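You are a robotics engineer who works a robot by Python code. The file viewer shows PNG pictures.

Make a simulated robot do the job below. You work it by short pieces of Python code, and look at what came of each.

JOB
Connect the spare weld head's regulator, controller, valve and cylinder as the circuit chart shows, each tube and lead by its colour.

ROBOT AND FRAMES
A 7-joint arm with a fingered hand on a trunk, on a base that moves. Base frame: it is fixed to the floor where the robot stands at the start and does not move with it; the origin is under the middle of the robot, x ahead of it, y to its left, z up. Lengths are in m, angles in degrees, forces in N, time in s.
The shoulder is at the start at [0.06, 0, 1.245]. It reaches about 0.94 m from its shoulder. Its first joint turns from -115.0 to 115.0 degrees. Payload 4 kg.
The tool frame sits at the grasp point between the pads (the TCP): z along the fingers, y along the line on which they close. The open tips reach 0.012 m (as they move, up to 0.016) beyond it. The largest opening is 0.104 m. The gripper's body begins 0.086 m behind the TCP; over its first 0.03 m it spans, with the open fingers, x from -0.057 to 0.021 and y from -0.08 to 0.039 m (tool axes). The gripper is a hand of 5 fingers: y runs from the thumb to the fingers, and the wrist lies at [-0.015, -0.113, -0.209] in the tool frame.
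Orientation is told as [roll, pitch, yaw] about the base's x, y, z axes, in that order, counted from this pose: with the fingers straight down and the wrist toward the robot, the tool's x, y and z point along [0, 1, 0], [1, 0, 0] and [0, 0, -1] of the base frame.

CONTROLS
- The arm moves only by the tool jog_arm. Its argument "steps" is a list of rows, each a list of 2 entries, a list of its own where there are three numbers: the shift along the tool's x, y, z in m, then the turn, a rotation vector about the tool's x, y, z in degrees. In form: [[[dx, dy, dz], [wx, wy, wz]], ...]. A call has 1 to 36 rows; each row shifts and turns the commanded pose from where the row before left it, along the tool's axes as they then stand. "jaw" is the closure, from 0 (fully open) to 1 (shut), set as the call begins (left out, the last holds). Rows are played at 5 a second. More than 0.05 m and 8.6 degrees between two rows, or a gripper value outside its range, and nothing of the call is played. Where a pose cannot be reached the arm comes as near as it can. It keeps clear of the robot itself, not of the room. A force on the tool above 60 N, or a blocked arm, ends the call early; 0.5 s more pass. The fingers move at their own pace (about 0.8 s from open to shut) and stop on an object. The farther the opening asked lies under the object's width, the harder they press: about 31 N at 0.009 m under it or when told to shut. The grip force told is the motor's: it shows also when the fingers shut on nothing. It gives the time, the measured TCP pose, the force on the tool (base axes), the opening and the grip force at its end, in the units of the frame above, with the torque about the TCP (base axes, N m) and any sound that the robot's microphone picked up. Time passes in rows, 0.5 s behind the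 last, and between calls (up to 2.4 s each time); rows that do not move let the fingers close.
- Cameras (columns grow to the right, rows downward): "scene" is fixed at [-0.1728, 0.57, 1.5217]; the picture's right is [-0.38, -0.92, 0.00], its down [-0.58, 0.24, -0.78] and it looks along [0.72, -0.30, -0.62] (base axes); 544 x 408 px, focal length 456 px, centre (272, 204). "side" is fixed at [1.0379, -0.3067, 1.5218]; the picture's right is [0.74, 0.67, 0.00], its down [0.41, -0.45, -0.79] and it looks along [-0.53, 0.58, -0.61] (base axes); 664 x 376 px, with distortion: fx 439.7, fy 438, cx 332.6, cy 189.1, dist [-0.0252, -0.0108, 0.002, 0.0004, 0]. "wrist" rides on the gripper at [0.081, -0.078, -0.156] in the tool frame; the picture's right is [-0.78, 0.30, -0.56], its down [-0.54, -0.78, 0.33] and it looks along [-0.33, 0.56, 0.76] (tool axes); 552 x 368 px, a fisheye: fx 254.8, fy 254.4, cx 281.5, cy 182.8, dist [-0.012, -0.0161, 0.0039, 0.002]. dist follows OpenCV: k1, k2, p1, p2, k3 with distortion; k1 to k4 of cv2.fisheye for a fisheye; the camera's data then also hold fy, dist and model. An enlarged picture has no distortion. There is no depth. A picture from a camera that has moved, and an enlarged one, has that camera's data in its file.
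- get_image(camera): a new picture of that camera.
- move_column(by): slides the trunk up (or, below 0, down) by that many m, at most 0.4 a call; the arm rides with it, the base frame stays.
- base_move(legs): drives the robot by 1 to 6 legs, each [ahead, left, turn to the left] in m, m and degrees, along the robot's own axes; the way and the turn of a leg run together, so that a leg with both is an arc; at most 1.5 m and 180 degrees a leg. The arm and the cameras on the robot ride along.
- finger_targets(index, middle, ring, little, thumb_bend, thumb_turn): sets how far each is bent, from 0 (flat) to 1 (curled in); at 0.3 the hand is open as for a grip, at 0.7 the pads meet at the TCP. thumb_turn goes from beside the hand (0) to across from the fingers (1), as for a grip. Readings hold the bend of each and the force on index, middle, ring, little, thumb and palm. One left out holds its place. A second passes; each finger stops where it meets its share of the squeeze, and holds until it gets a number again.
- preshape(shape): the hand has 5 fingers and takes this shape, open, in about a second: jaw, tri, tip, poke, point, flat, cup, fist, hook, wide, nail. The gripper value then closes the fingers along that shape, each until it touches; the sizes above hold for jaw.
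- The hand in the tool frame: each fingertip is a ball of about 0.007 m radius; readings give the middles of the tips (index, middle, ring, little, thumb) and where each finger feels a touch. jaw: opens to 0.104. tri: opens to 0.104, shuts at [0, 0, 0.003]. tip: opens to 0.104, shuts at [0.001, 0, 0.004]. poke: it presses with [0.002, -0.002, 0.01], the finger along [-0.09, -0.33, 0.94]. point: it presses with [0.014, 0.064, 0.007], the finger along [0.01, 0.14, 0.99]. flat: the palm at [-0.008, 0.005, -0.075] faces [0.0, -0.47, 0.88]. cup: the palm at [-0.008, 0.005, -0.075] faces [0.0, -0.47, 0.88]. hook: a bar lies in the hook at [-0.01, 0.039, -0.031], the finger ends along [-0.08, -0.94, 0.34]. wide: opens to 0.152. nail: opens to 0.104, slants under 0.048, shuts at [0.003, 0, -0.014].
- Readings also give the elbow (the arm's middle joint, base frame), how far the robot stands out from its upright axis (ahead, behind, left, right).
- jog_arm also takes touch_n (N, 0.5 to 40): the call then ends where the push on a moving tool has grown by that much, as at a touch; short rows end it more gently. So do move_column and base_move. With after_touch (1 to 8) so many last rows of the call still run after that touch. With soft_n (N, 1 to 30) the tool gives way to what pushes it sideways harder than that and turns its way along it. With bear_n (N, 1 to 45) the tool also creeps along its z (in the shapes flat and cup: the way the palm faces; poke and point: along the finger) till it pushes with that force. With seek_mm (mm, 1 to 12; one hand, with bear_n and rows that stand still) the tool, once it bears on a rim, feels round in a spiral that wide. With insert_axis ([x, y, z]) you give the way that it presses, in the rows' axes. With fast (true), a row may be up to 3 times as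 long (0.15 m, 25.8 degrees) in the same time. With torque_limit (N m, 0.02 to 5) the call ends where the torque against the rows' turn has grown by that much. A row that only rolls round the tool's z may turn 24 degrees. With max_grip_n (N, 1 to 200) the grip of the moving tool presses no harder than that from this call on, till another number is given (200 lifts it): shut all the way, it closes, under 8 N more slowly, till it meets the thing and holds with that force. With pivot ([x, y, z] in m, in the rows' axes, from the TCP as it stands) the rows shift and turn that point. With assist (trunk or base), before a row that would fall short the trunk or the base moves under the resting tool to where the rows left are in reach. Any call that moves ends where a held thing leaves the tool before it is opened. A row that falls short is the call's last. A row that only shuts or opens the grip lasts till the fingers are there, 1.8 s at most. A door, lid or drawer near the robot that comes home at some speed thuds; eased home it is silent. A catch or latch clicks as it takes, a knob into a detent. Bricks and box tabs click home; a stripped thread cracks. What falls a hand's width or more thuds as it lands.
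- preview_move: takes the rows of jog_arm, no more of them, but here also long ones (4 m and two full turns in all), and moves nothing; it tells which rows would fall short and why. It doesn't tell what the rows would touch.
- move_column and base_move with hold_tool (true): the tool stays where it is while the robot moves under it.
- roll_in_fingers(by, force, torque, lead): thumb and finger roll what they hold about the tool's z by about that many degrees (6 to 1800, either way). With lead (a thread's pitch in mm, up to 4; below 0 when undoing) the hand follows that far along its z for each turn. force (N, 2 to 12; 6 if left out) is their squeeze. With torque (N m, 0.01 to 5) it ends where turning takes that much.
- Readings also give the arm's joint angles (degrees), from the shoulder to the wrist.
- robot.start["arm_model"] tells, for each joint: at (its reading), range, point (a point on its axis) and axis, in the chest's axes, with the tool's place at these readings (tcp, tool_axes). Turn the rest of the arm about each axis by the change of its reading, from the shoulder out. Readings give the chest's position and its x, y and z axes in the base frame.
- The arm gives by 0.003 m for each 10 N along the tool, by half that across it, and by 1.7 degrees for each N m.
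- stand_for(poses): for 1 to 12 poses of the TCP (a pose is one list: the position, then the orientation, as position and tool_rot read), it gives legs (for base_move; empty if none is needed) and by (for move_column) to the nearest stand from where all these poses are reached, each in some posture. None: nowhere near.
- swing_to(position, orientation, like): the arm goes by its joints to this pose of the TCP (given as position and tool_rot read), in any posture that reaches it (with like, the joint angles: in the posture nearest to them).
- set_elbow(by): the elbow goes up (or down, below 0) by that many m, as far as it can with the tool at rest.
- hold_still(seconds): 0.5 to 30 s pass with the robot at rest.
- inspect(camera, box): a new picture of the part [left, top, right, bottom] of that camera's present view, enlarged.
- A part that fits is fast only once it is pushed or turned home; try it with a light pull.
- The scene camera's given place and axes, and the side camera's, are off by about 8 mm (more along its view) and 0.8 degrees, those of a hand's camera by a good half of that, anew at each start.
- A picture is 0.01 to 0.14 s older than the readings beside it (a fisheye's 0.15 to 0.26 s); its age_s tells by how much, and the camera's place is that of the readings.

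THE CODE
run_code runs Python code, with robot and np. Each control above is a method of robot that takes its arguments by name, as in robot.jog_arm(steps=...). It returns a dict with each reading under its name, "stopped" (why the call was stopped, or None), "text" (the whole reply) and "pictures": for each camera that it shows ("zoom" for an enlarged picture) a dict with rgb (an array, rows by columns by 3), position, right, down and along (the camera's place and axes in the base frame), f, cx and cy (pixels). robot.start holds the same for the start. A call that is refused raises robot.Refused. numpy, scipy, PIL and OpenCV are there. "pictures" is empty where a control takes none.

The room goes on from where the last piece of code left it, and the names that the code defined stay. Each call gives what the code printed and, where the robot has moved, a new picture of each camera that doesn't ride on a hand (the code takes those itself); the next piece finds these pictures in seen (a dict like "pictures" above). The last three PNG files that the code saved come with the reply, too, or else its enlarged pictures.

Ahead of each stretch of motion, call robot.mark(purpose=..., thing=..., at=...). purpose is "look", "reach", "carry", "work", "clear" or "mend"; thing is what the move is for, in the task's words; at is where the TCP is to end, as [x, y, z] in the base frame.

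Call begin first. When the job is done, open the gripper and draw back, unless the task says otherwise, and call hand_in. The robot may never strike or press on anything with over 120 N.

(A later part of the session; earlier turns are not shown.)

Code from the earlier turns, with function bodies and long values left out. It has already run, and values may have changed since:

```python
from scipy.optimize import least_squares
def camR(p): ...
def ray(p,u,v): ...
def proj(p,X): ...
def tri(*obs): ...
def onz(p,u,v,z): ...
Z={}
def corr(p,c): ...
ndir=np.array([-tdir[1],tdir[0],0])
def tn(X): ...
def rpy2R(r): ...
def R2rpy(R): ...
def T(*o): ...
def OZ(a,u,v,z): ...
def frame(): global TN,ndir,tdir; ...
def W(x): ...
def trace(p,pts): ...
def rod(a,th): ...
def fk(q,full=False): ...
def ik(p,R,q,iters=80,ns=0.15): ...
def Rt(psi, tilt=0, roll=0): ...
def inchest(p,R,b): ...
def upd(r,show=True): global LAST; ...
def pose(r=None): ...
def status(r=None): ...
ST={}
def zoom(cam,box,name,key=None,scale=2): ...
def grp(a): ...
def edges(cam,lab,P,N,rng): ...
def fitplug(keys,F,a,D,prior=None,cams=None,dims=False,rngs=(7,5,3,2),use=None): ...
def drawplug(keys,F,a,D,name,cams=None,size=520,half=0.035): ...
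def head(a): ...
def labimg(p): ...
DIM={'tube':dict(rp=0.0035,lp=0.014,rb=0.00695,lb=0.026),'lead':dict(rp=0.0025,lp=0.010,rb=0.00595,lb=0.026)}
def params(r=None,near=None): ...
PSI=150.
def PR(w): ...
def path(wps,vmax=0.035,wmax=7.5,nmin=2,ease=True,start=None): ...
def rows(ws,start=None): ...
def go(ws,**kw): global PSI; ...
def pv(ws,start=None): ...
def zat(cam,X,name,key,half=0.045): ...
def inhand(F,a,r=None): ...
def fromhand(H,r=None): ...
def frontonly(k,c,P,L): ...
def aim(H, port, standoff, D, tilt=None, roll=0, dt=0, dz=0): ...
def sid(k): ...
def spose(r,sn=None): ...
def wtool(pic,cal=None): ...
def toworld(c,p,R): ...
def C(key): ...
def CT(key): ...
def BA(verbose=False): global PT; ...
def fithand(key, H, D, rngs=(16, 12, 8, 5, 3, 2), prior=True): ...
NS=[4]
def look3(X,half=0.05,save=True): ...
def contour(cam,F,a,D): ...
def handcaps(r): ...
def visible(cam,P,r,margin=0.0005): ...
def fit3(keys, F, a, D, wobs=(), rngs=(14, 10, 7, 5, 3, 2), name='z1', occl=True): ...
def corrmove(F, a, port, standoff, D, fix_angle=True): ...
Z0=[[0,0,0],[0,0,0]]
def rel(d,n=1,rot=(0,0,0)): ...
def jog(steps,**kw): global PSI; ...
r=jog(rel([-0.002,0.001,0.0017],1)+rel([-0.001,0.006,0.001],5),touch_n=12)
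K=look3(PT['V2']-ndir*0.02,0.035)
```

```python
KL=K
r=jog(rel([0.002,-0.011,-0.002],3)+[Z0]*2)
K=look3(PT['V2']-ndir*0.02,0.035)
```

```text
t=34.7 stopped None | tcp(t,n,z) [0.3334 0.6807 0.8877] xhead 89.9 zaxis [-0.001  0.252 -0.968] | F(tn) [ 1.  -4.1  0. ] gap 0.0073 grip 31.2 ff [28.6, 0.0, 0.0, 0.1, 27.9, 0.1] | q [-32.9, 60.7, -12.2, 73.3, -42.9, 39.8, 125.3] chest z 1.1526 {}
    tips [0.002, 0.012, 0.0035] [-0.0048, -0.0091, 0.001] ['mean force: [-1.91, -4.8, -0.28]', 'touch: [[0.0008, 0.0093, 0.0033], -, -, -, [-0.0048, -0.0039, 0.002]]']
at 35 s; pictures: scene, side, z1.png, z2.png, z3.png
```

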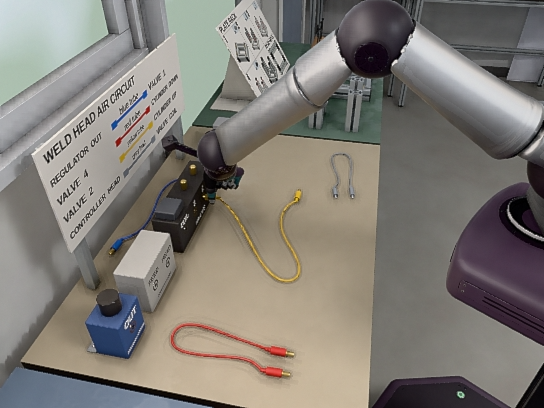

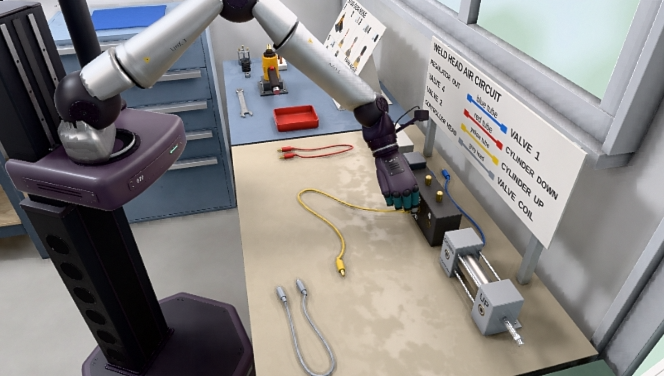

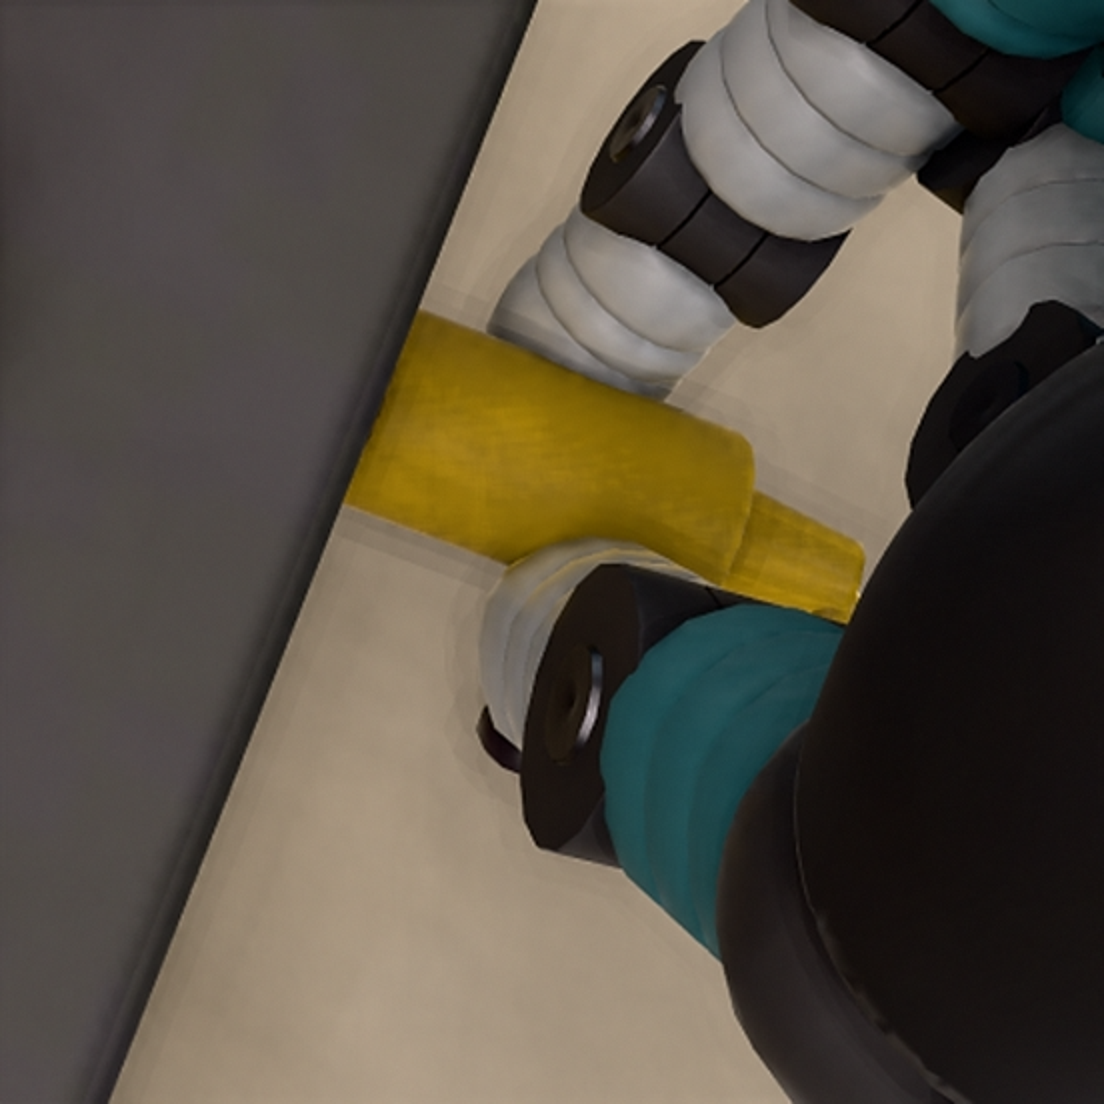

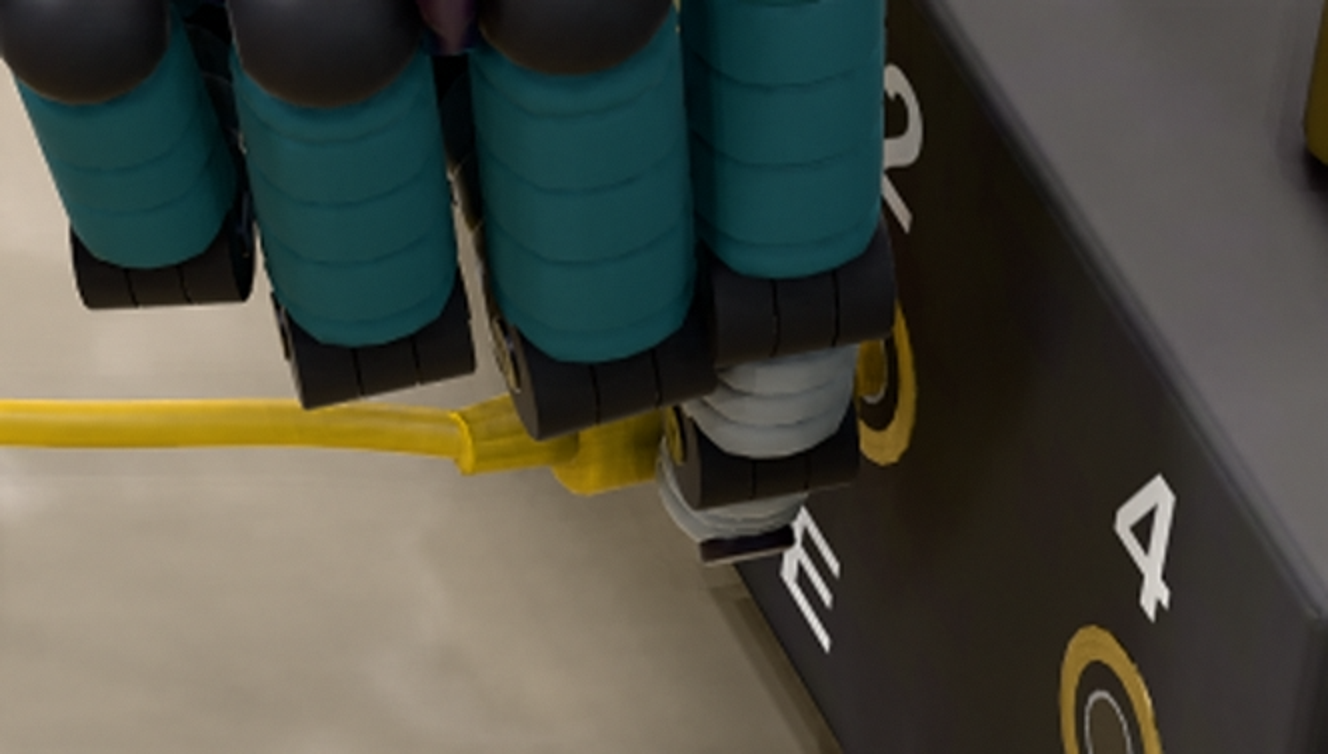

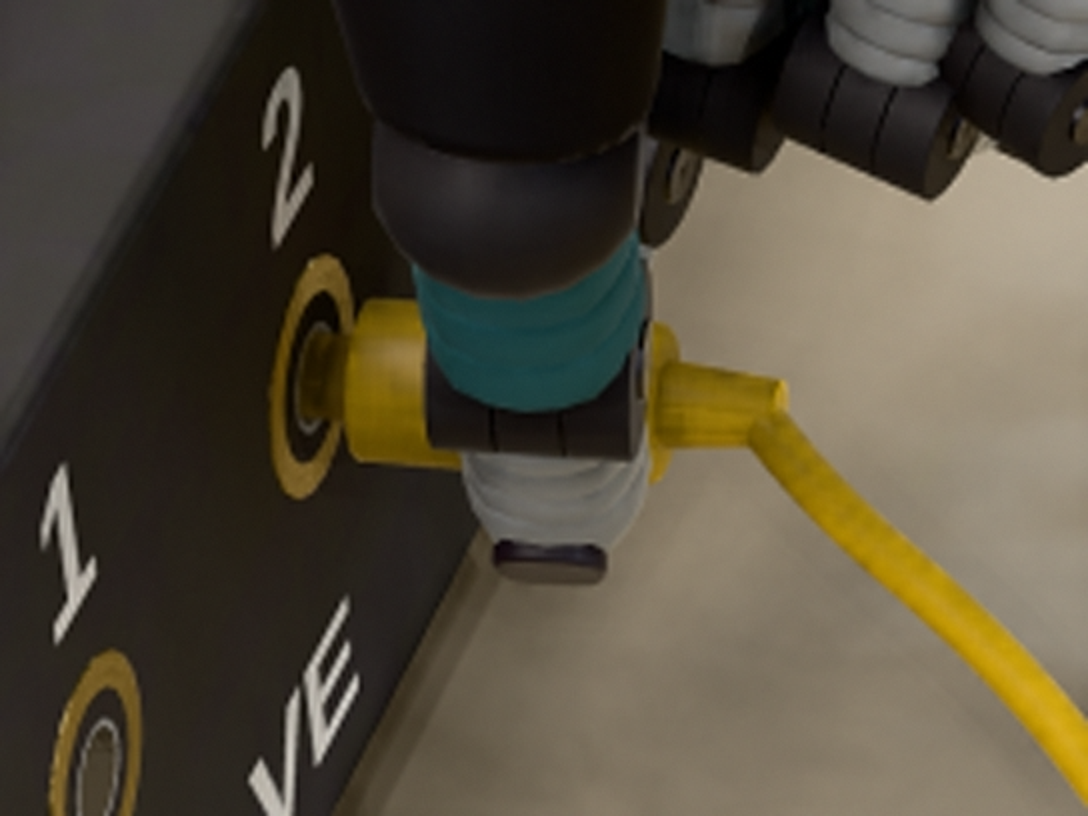

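```python
r=jog(rel([0,-0.0065,0],5)+[Z0]*2); print(r['wrist_torque'])
K=look3(PT['V2']-ndir*0.02,0.035)
```

```text
t=36.2 stopped None | tcp(t,n,z) [0.3333 0.6763 0.8884] xhead 90.1 zaxis [-0.002  0.257 -0.966] | F(tn) [2.7 2.2 1.3] gap 0.0072 grip 30.8 ff [29.6, 0.1, 0.0, 0.0, 26.1, 0.0] | q [-33.4, 60.0, -12.8, 75.1, -43.4, 38.7, 126.3] chest z 1.153 {}
    tips [0.002, 0.012, 0.0035] [-0.0048, -0.0091, 0.001] ['mean force: [5.14, 1.41, -0.37]', 'touch: [[0.0007, 0.0083, 0.004], -, -, -, [-0.0048, -0.0052, 0.0018]]']
[-0.01, -0.01, -0.1]
at 36 s; pictures: scene, side, z1.png, z2.png, z3.png
```

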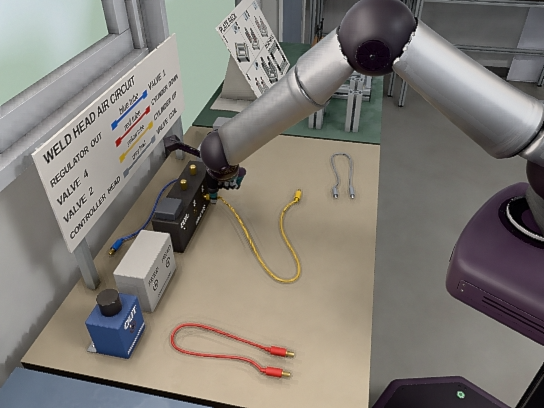

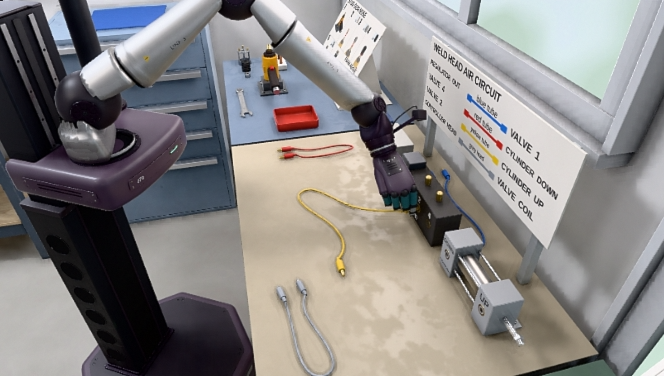

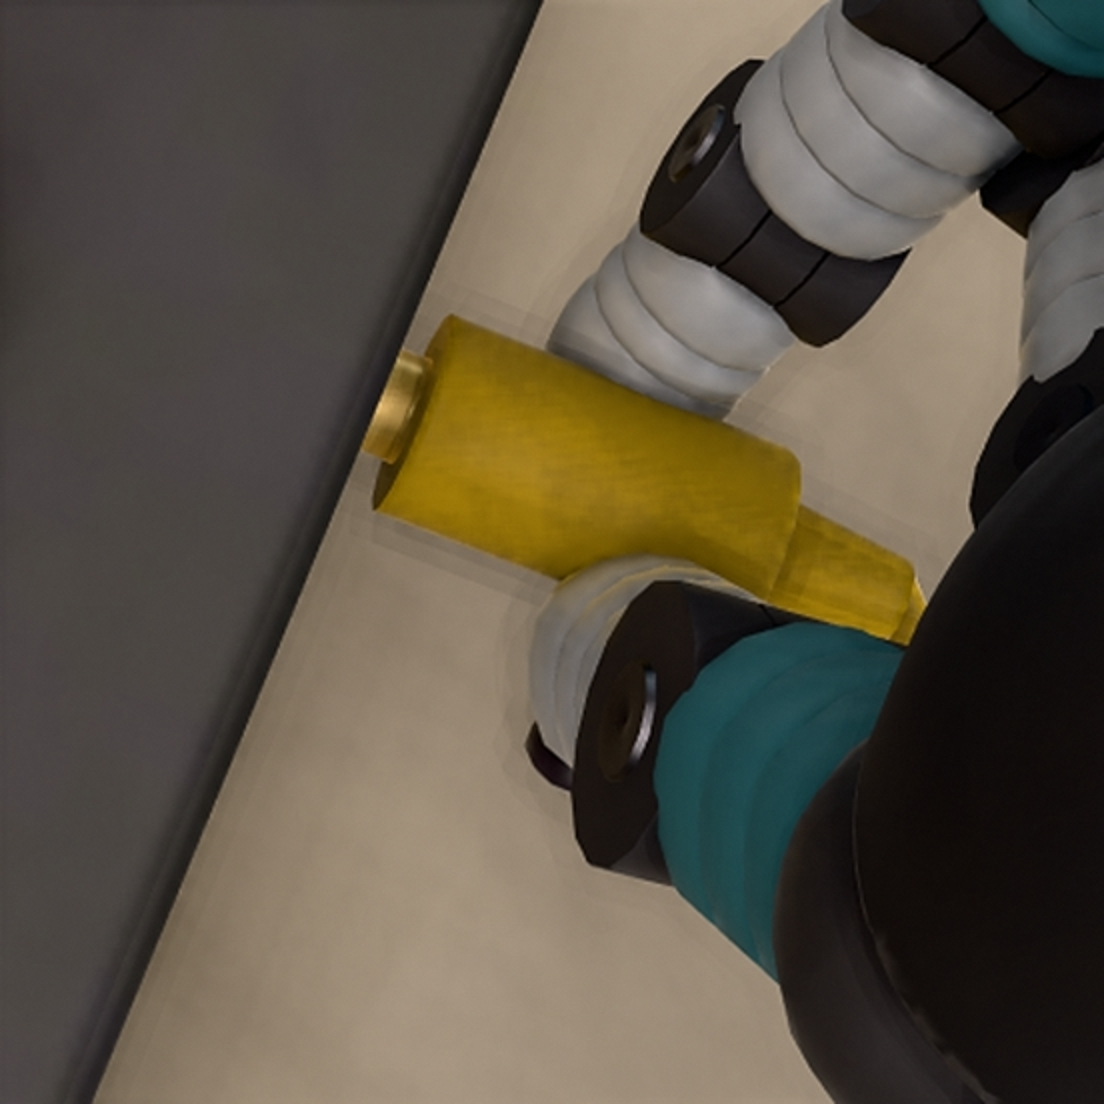

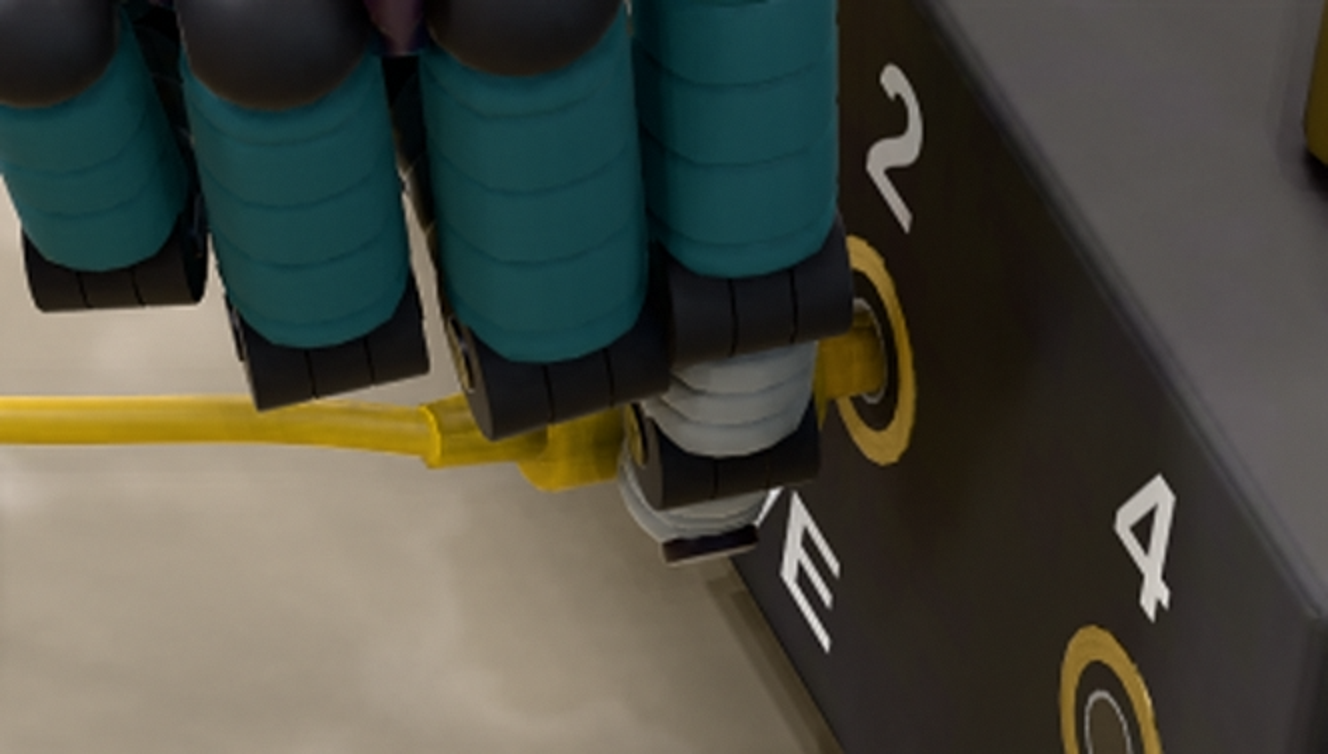

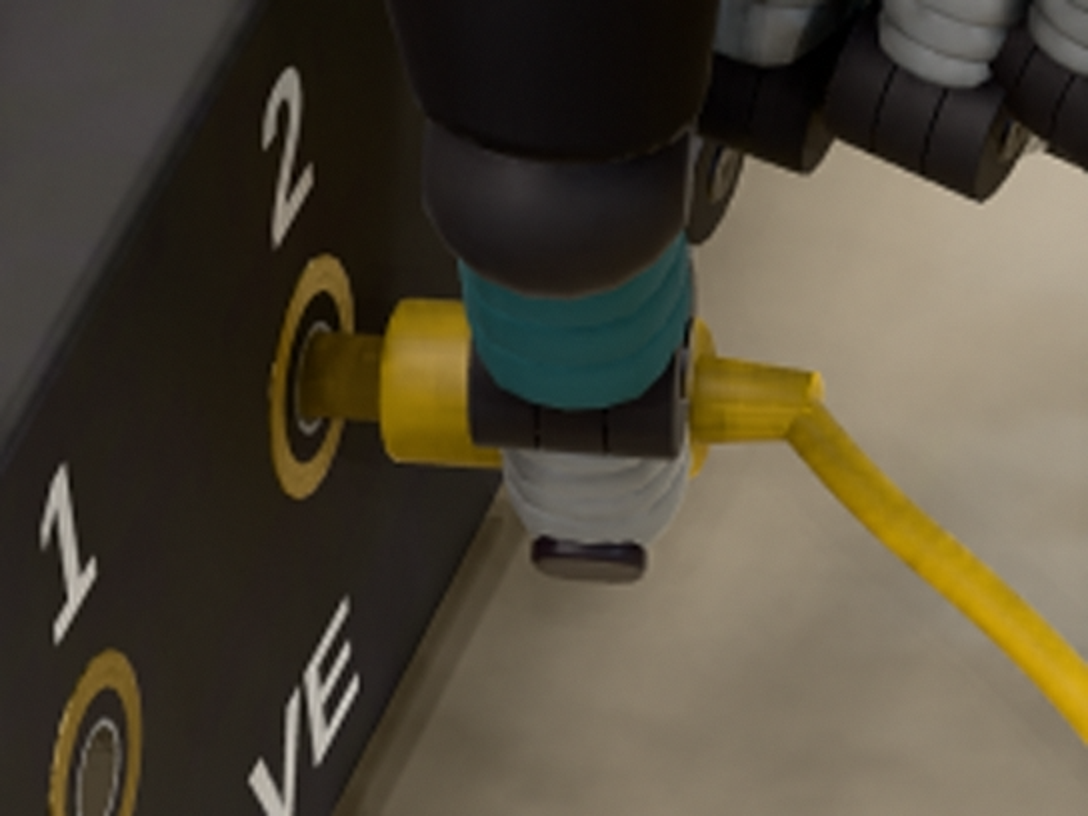

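```python
print(NS)
tails={7:((433,453),(808,443)),8:((398,468),(836,460)),9:((437,438),(783,443)),10:((438,428),(780,440)),11:((459,458),(784,420)),12:((466,442),(777,402)),13:((463,442),(777,409)),14:((431,437),(812,402))}
for n,(d_,s_) in tails.items():
    X,e=tri((C('d%d_p'%n),d_[0]/2,d_[1]/2),(C('s%d_p'%n),s_[0]/2,s_[1]/2)); v=PT['V2']+ndir*0.003-X
    st=ST['d%d_p'%n]
    print(n,'tail',tn(X),e,'dir',head(v/np.linalg.norm(v)),'depth %.4f'%(tn(X)[1]+0.050-0.7002),'tcp',tn(st['position']),'F',tn(st['wrist_force']).round(1),'T',tn(st['wrist_torque']).round(2))
```

```text
[14]
7 tail [0.3349 0.659  0.8831] [0.0002, 0.0002] dir (93.1, 2.6) depth 0.0088 tcp [0.3359 0.6746 0.8911] F [ 1.2 -3.5  1.6] T [ 0.04  0.03 -0.03]
8 tail [0.3346 0.6595 0.8808] [0.0, 0.0] dir (92.7, 5.7) depth 0.0093 tcp [0.334  0.6883 0.8963] F [ 0.6 -3.2 11.5] T [-0.04 -0.01 -0.01]
9 tail [0.3334 0.6587 0.8836] [0.0001, 0.0001] dir (91.2, 2.0) depth 0.0085 tcp [0.3337 0.6749 0.8819] F [-0.4  1.1 -0.6] T [ 0.01 -0.02  0.01]
10 tail [0.3329 0.6589 0.8843] [0.0, 0.0] dir (90.6, 1.1) depth 0.0087 tcp [0.3331 0.6741 0.8875] F [ 0.3 -0.3 -0.2] T [-0.01  0.   -0.03]
11 tail [0.3365 0.6596 0.8836] [0.0, 0.0] dir (95.3, 2.1) depth 0.0094 tcp [0.3352 0.6775 0.8856] F [ -0.2 -18.    0. ] T [-0.04  0.06 -0.1 ]
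12 tail [0.3365 0.6601 0.8854] [0.0001, 0.0001] dir (95.4, -0.3) depth 0.0099 tcp [0.3338 0.6824 0.8877] F [  2.8 -20.   -1.2] T [-0.04  0.07 -0.2 ]
13 tail [0.3361 0.66   0.885 ] [0.0, 0.0] dir (94.8, 0.2) depth 0.0098 tcp [0.3334 0.6807 0.8877] F [ 1.  -4.1  0. ] T [ 0.01  0.01 -0.14]
14 tail [0.3361 0.6568 0.8862] [0.0, 0.0] dir (94.5, -1.3) depth 0.0066 tcp [0.3333 0.6763 0.8884] F [2.7 2.2 1.3] T [-0.   -0.01 -0.1 ]
at 36 s; pictures: none, as the robot has not moved
```

```python
robot.mark(purpose='mend',thing='yellow plug in valve 2: grip behind its shoulder',at=W([0.333,0.659,0.8875]).round(3).tolist())
r=jog([Z0]+rel([0.0005,-0.016,-0.001],2),jaw=0.78)
K=look3(PT['V2']-ndir*0.03,0.035)
```

```text
t=38.9 stopped None | tcp(t,n,z) [0.3321 0.6591 0.8872] xhead 90.3 zaxis [-0.003  0.259 -0.966] | F(tn) [-0.1  0.4 -0.2] gap 0.0236 grip 0.1 ff [0.0, 0.1, 0.0, 0.1, 0.0, 0.1] | q [-34.8, 58.3, -14.3, 79.5, -44.2, 36.3, 128.3] chest z 1.1527 {}
    tips [0.0003, 0.0189, 0.0039] [-0.0006, -0.0193, 0.0034] []
at 39 s; pictures: scene, side, z1.png, z2.png, z3.png
```

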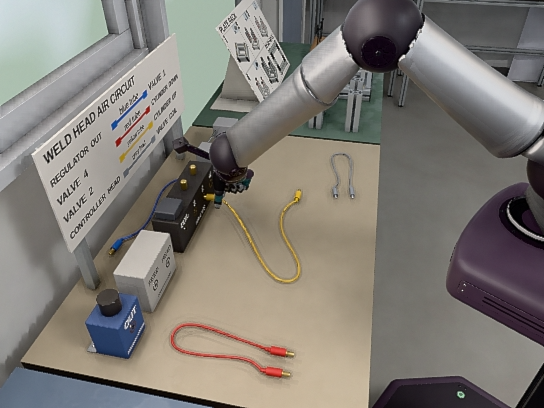

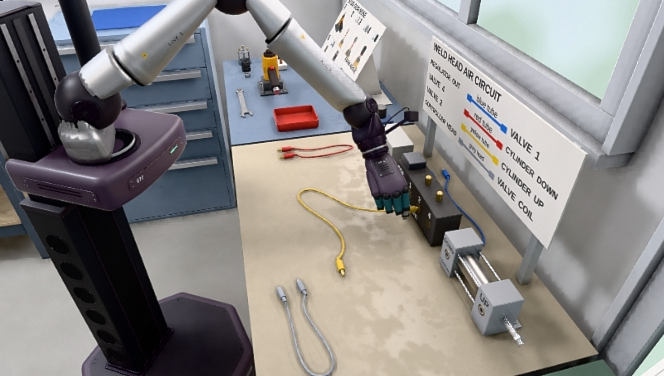

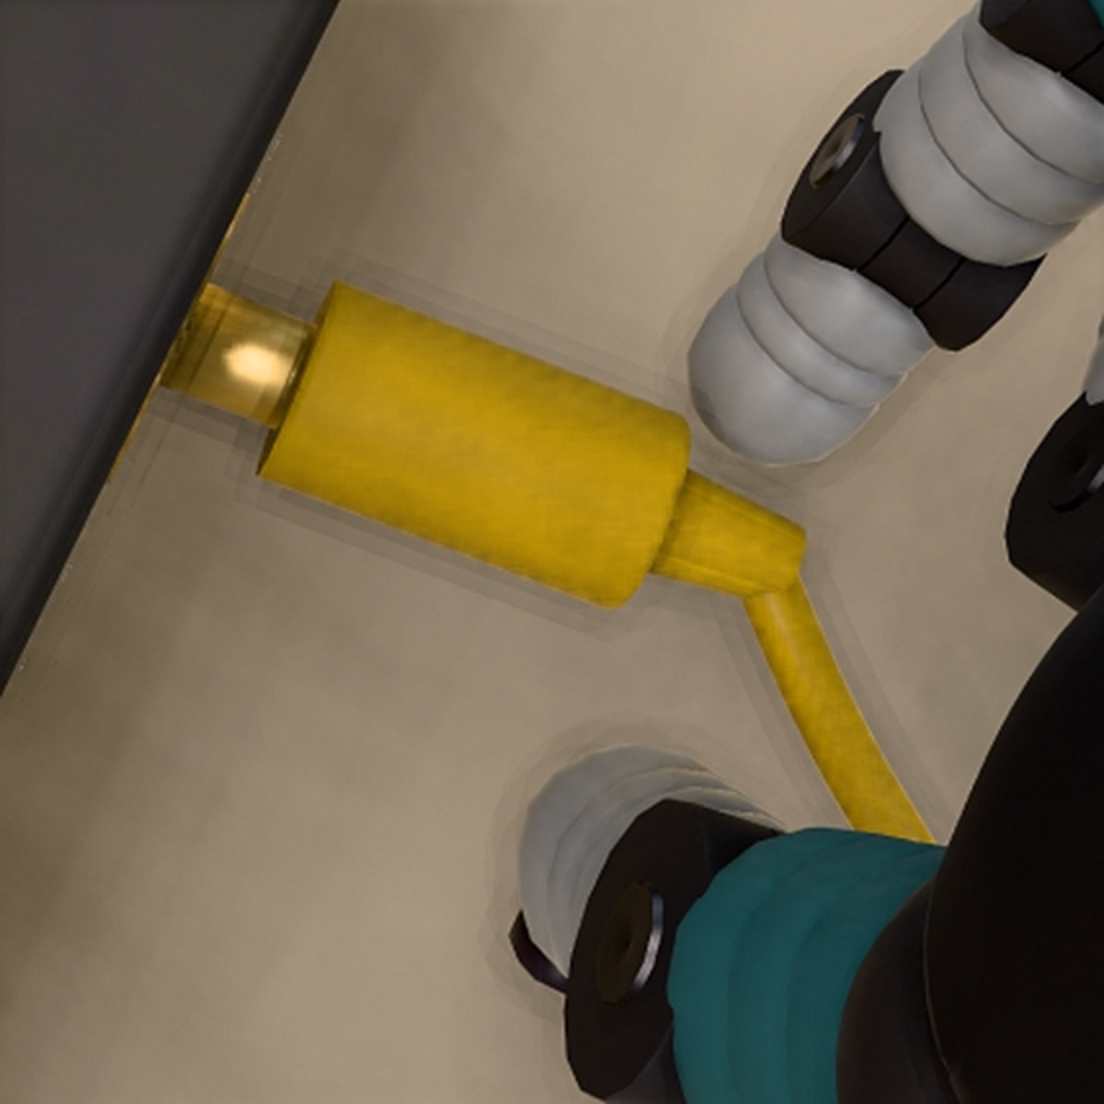

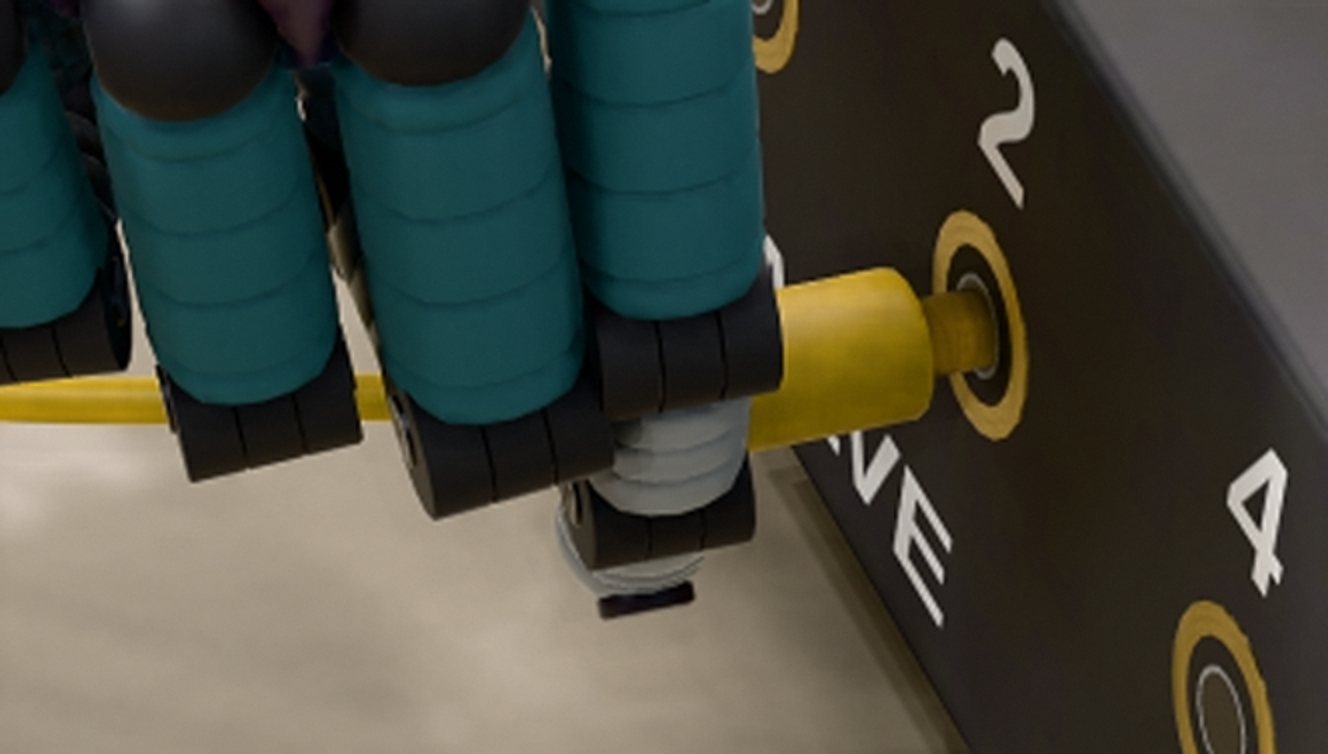

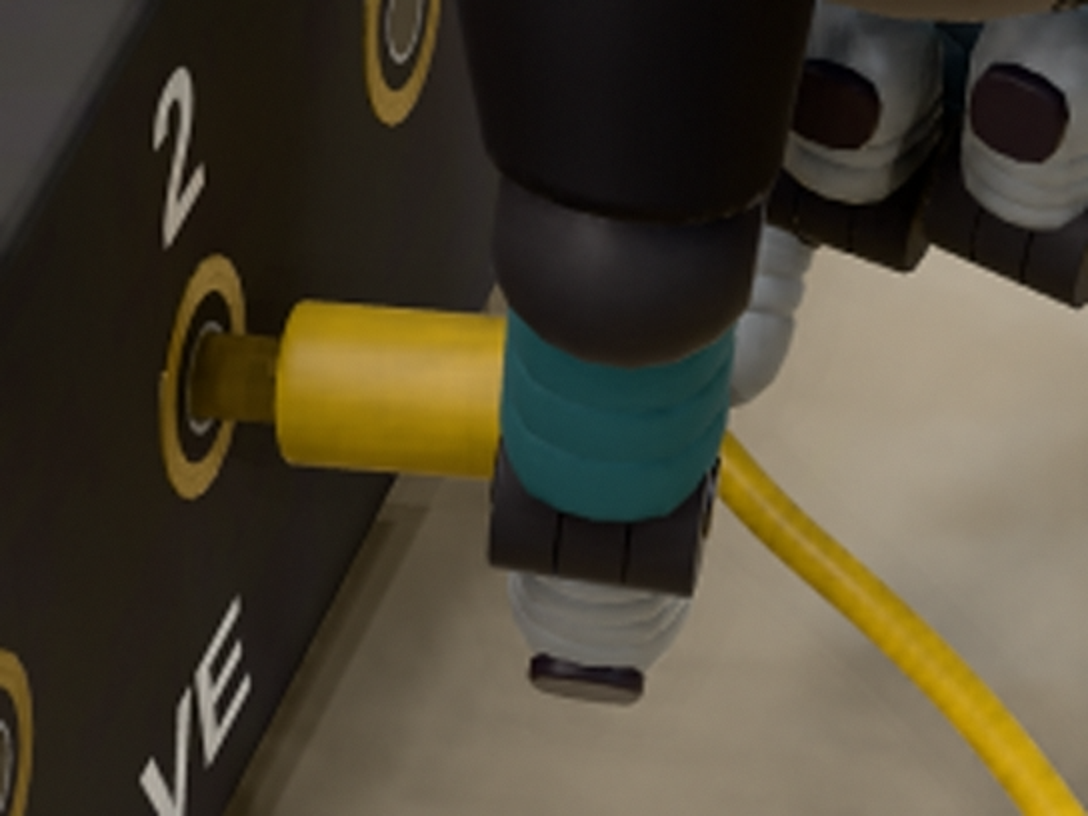

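```python
r=jog([Z0]*2,jaw=1.0); print(tn(r['wrist_torque']))
K=look3(PT['V2']-ndir*0.03,0.035)
```

```text
t=40.7 stopped None | tcp(t,n,z) [0.3325 0.6588 0.8872] xhead 90.3 zaxis [-0.005  0.257 -0.966] | F(tn) [ 0.6 -0.9 -0.1] gap 0.0002 grip 31.4 ff [17.0, 0.0, 0.1, 0.0, 11.7, 0.0] | q [-34.7, 58.3, -14.3, 79.5, -44.2, 36.3, 128.2] chest z 1.1527 {}
    tips [0.0005, 0.0117, 0.0058] [-0.0015, -0.0034, 0.0039] ['mean force: [-0.11, -0.16, -0.1]', 'touch: [[0.0011, 0.0077, 0.005], -, -, -, [-0.0003, 0.0014, 0.0047]]']
[ 0.0108  0.0196 -0.05  ]
at 41 s; pictures: scene, side, z1.png, z2.png, z3.png
```

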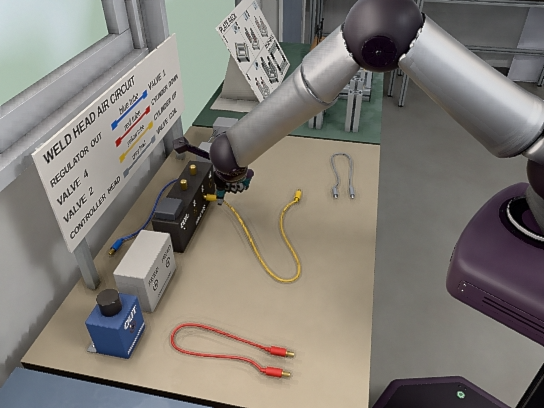

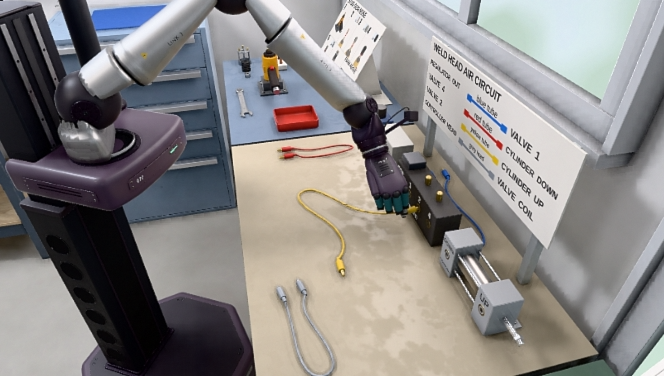

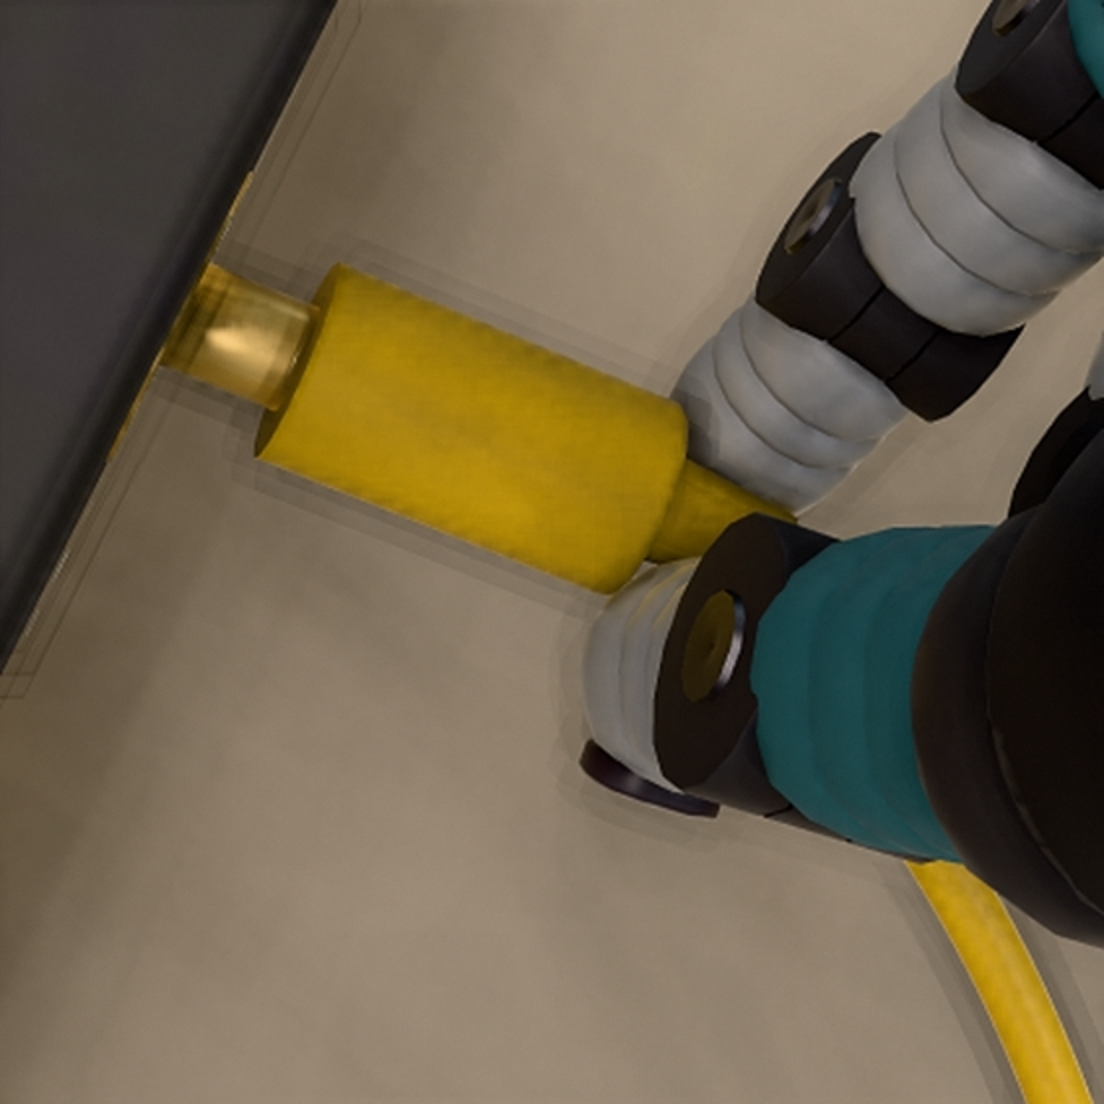

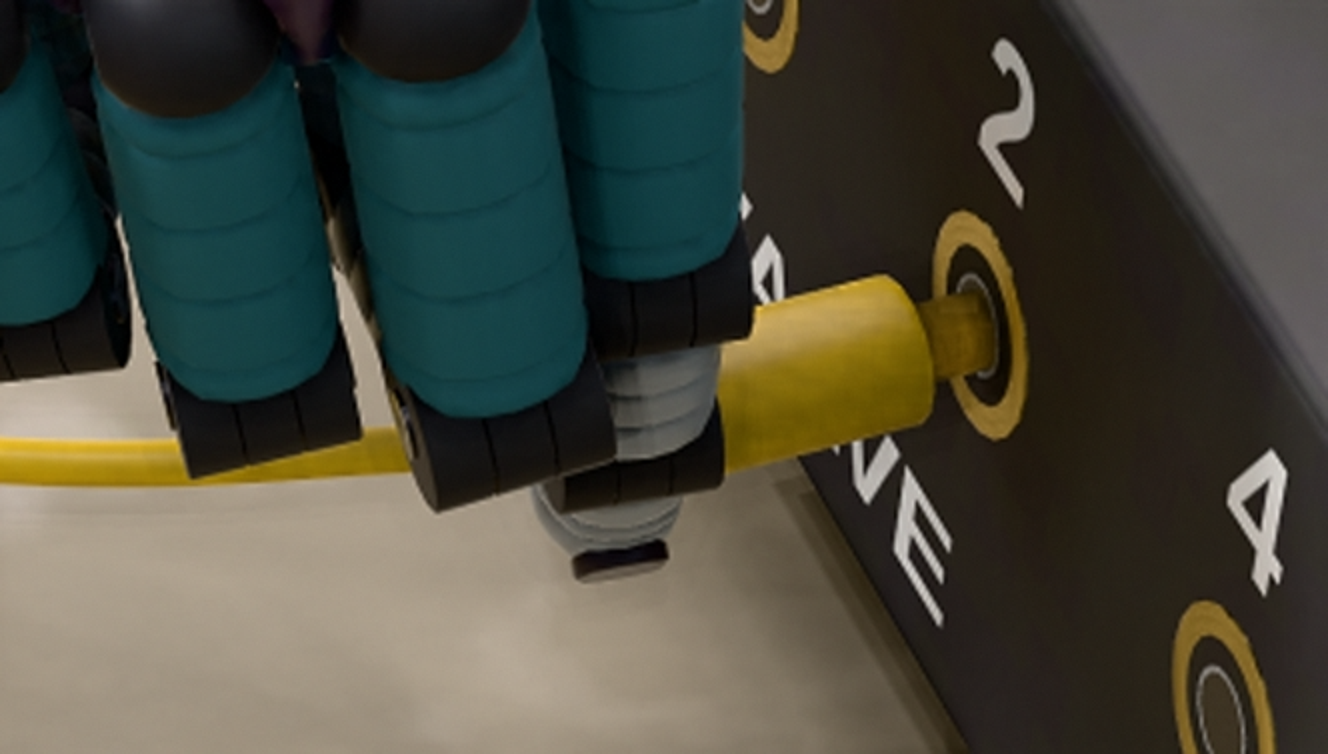

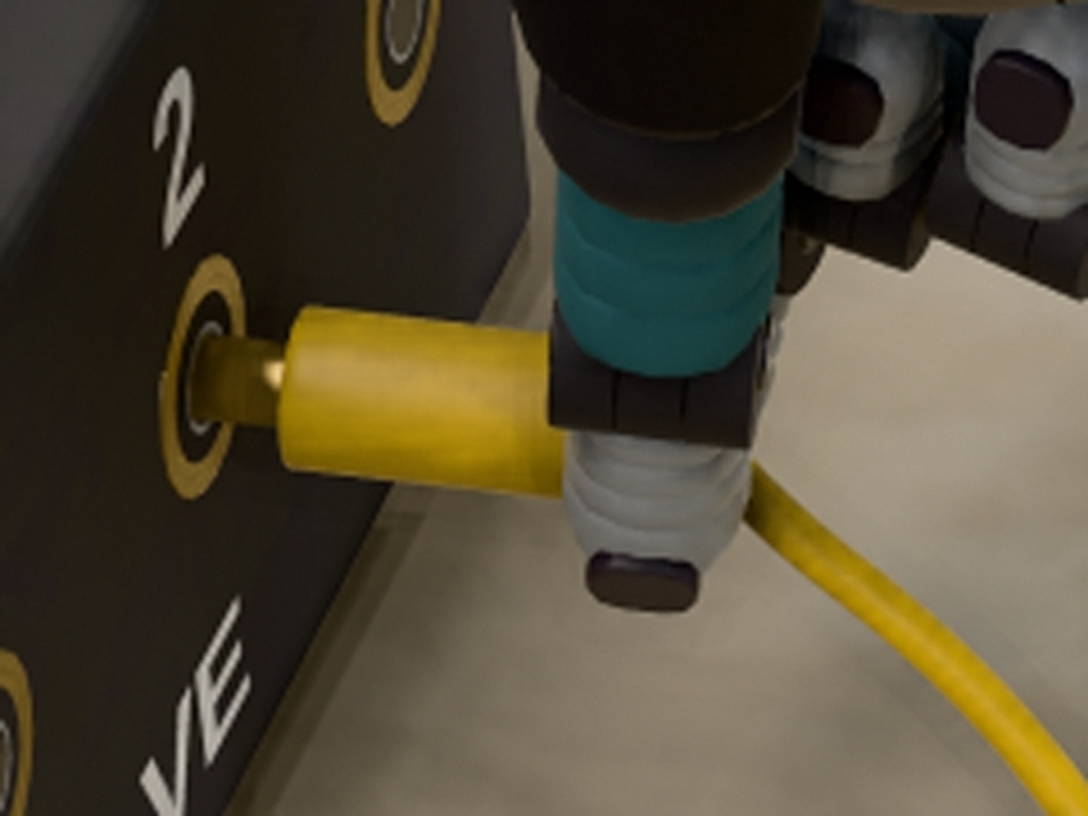

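```python
def fitin(keys,port,depth,yaw,pitch,D,rngs=(12,8,5,3,2),name='z4',usew=True):
    # plug with its pin in the port: depth, yaw, pitch (the axis passes near the port's centre)
    st=ST[keys[0]]; labs=[labimg(Z[k]) for k in keys]; x=np.array([depth,yaw,pitch,0,0,0,0,0.])
    def un(x):
        a=W([-np.sin(np.radians(x[1]))*np.cos(np.radians(x[2])),np.cos(np.radians(x[1]))*np.cos(np.radians(x[2])),np.sin(np.radians(x[2]))])
        return PT[port]+W([x[3],0.003,x[4]])+a*(x[0]-0.003-D['lp']),a
    def cams(x): return [toworld(wtool(Z[k]),*spose(st,np.r_[x[5:8],0,0,0])) if k[0]=='w' else C(k) for k in keys]
    for rng in rngs:
        E=[];F,a=un(x)
        for k,c,l in zip(keys,cams(x),labs):
            P,N,L=contour(c,F,a,D); e,n,g=edges(c,l,P,N,rng); w=np.clip(g/6,0,1)*visible(c,P,st)*(P@ndir<PT[port]@ndir-(0.006 if k[0]=='w' else 0.001))
            if k[0]=='w': w=w*(0.5 if usew else 0)
            E.append((e,n,w))
        def res(x):
            F,a=un(x); r=[]
            for c,(e,n,w) in zip(cams(x),E): r+=list(((proj(c,contour(c,F,a,D)[0])-e)*n).sum(1)*w/max(1.0,rng/2.5))
            return np.r_[r,x[3:5]/0.0003,x[5:8]/0.001,(x[0]-depth)/0.01]
        x=least_squares(res,x,loss='cauchy',x_scale=[1e-3,1,1]+[1e-3]*5).x
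    F,a=un(x); print('depth %.1f mm yaw %.1f pitch %.1f'%(x[0]*1e3,x[1],x[2]),'mouth off',(x[3:5]*1e3).round(1),'pose off',(TN.T@x[5:8]*1e3).round(1),[int((e[2]>0.15).sum()) for e in E])
    if name:
        drawplug(keys,F,a,D,name,cams=cams(x),size=500,half=0.04)
    return x[:3]
x=fitin(K,'V2',0.0066,5,4,DIM['tube'])
```

```text
depth 5.8 mm yaw 4.7 pitch 2.9 mouth off [ 0.  -0.2] pose off [-1.6  0.3  0.3] [37, 23, 41]
at 41 s; pictures: z4.png
```

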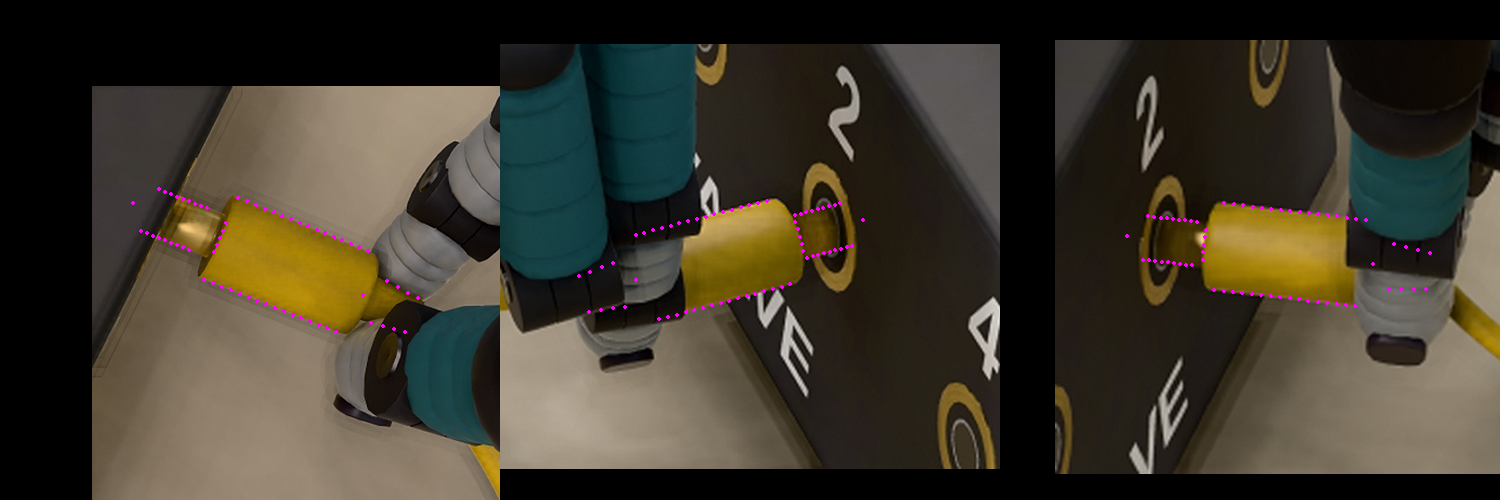

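```python
robot.mark(purpose='work',thing='yellow tube into valve 2',at=W([0.329,0.668,0.889]).round(3).tolist())
r=jog(rel([-0.0038,0.001,0.0022],1)+rel([-0.001,0.010,0.0005],6),touch_n=15); print(tn(r['wrist_torque']))
K=look3(PT['V2']-ndir*0.02,0.035)
x=fitin(K,'V2',0.010,0,0,DIM['tube'])
```

```text
t=42.6 stopped None | tcp(t,n,z) [0.3299 0.6627 0.8891] xhead 89.7 zaxis [ 0.003  0.245 -0.969] | F(tn) [  2.6 -13.3  -0.3] gap 0.0002 grip 31.3 ff [26.8, 0.0, 0.1, 0.0, 19.3, 0.0] | q [-34.5, 59.1, -13.6, 77.2, -43.2, 38.7, 126.9] chest z 1.1532 {}
    tips [-0.0004, 0.0139, 0.0051] [-0.0036, 0.0006, 0.0028] ['touch: [[0.0002, 0.0108, 0.0055], -, -, -, [-0.0023, 0.0027, 0.0026]]']
[-0.0531  0.0242 -0.25  ]
depth 9.7 mm yaw 5.7 pitch -0.6 mouth off [ 0.1 -0.2] pose off [-0.6 -0.   0.3] [29, 17, 26]
at 43 s; pictures: scene, side, z2.png, z3.png, z4.png
```

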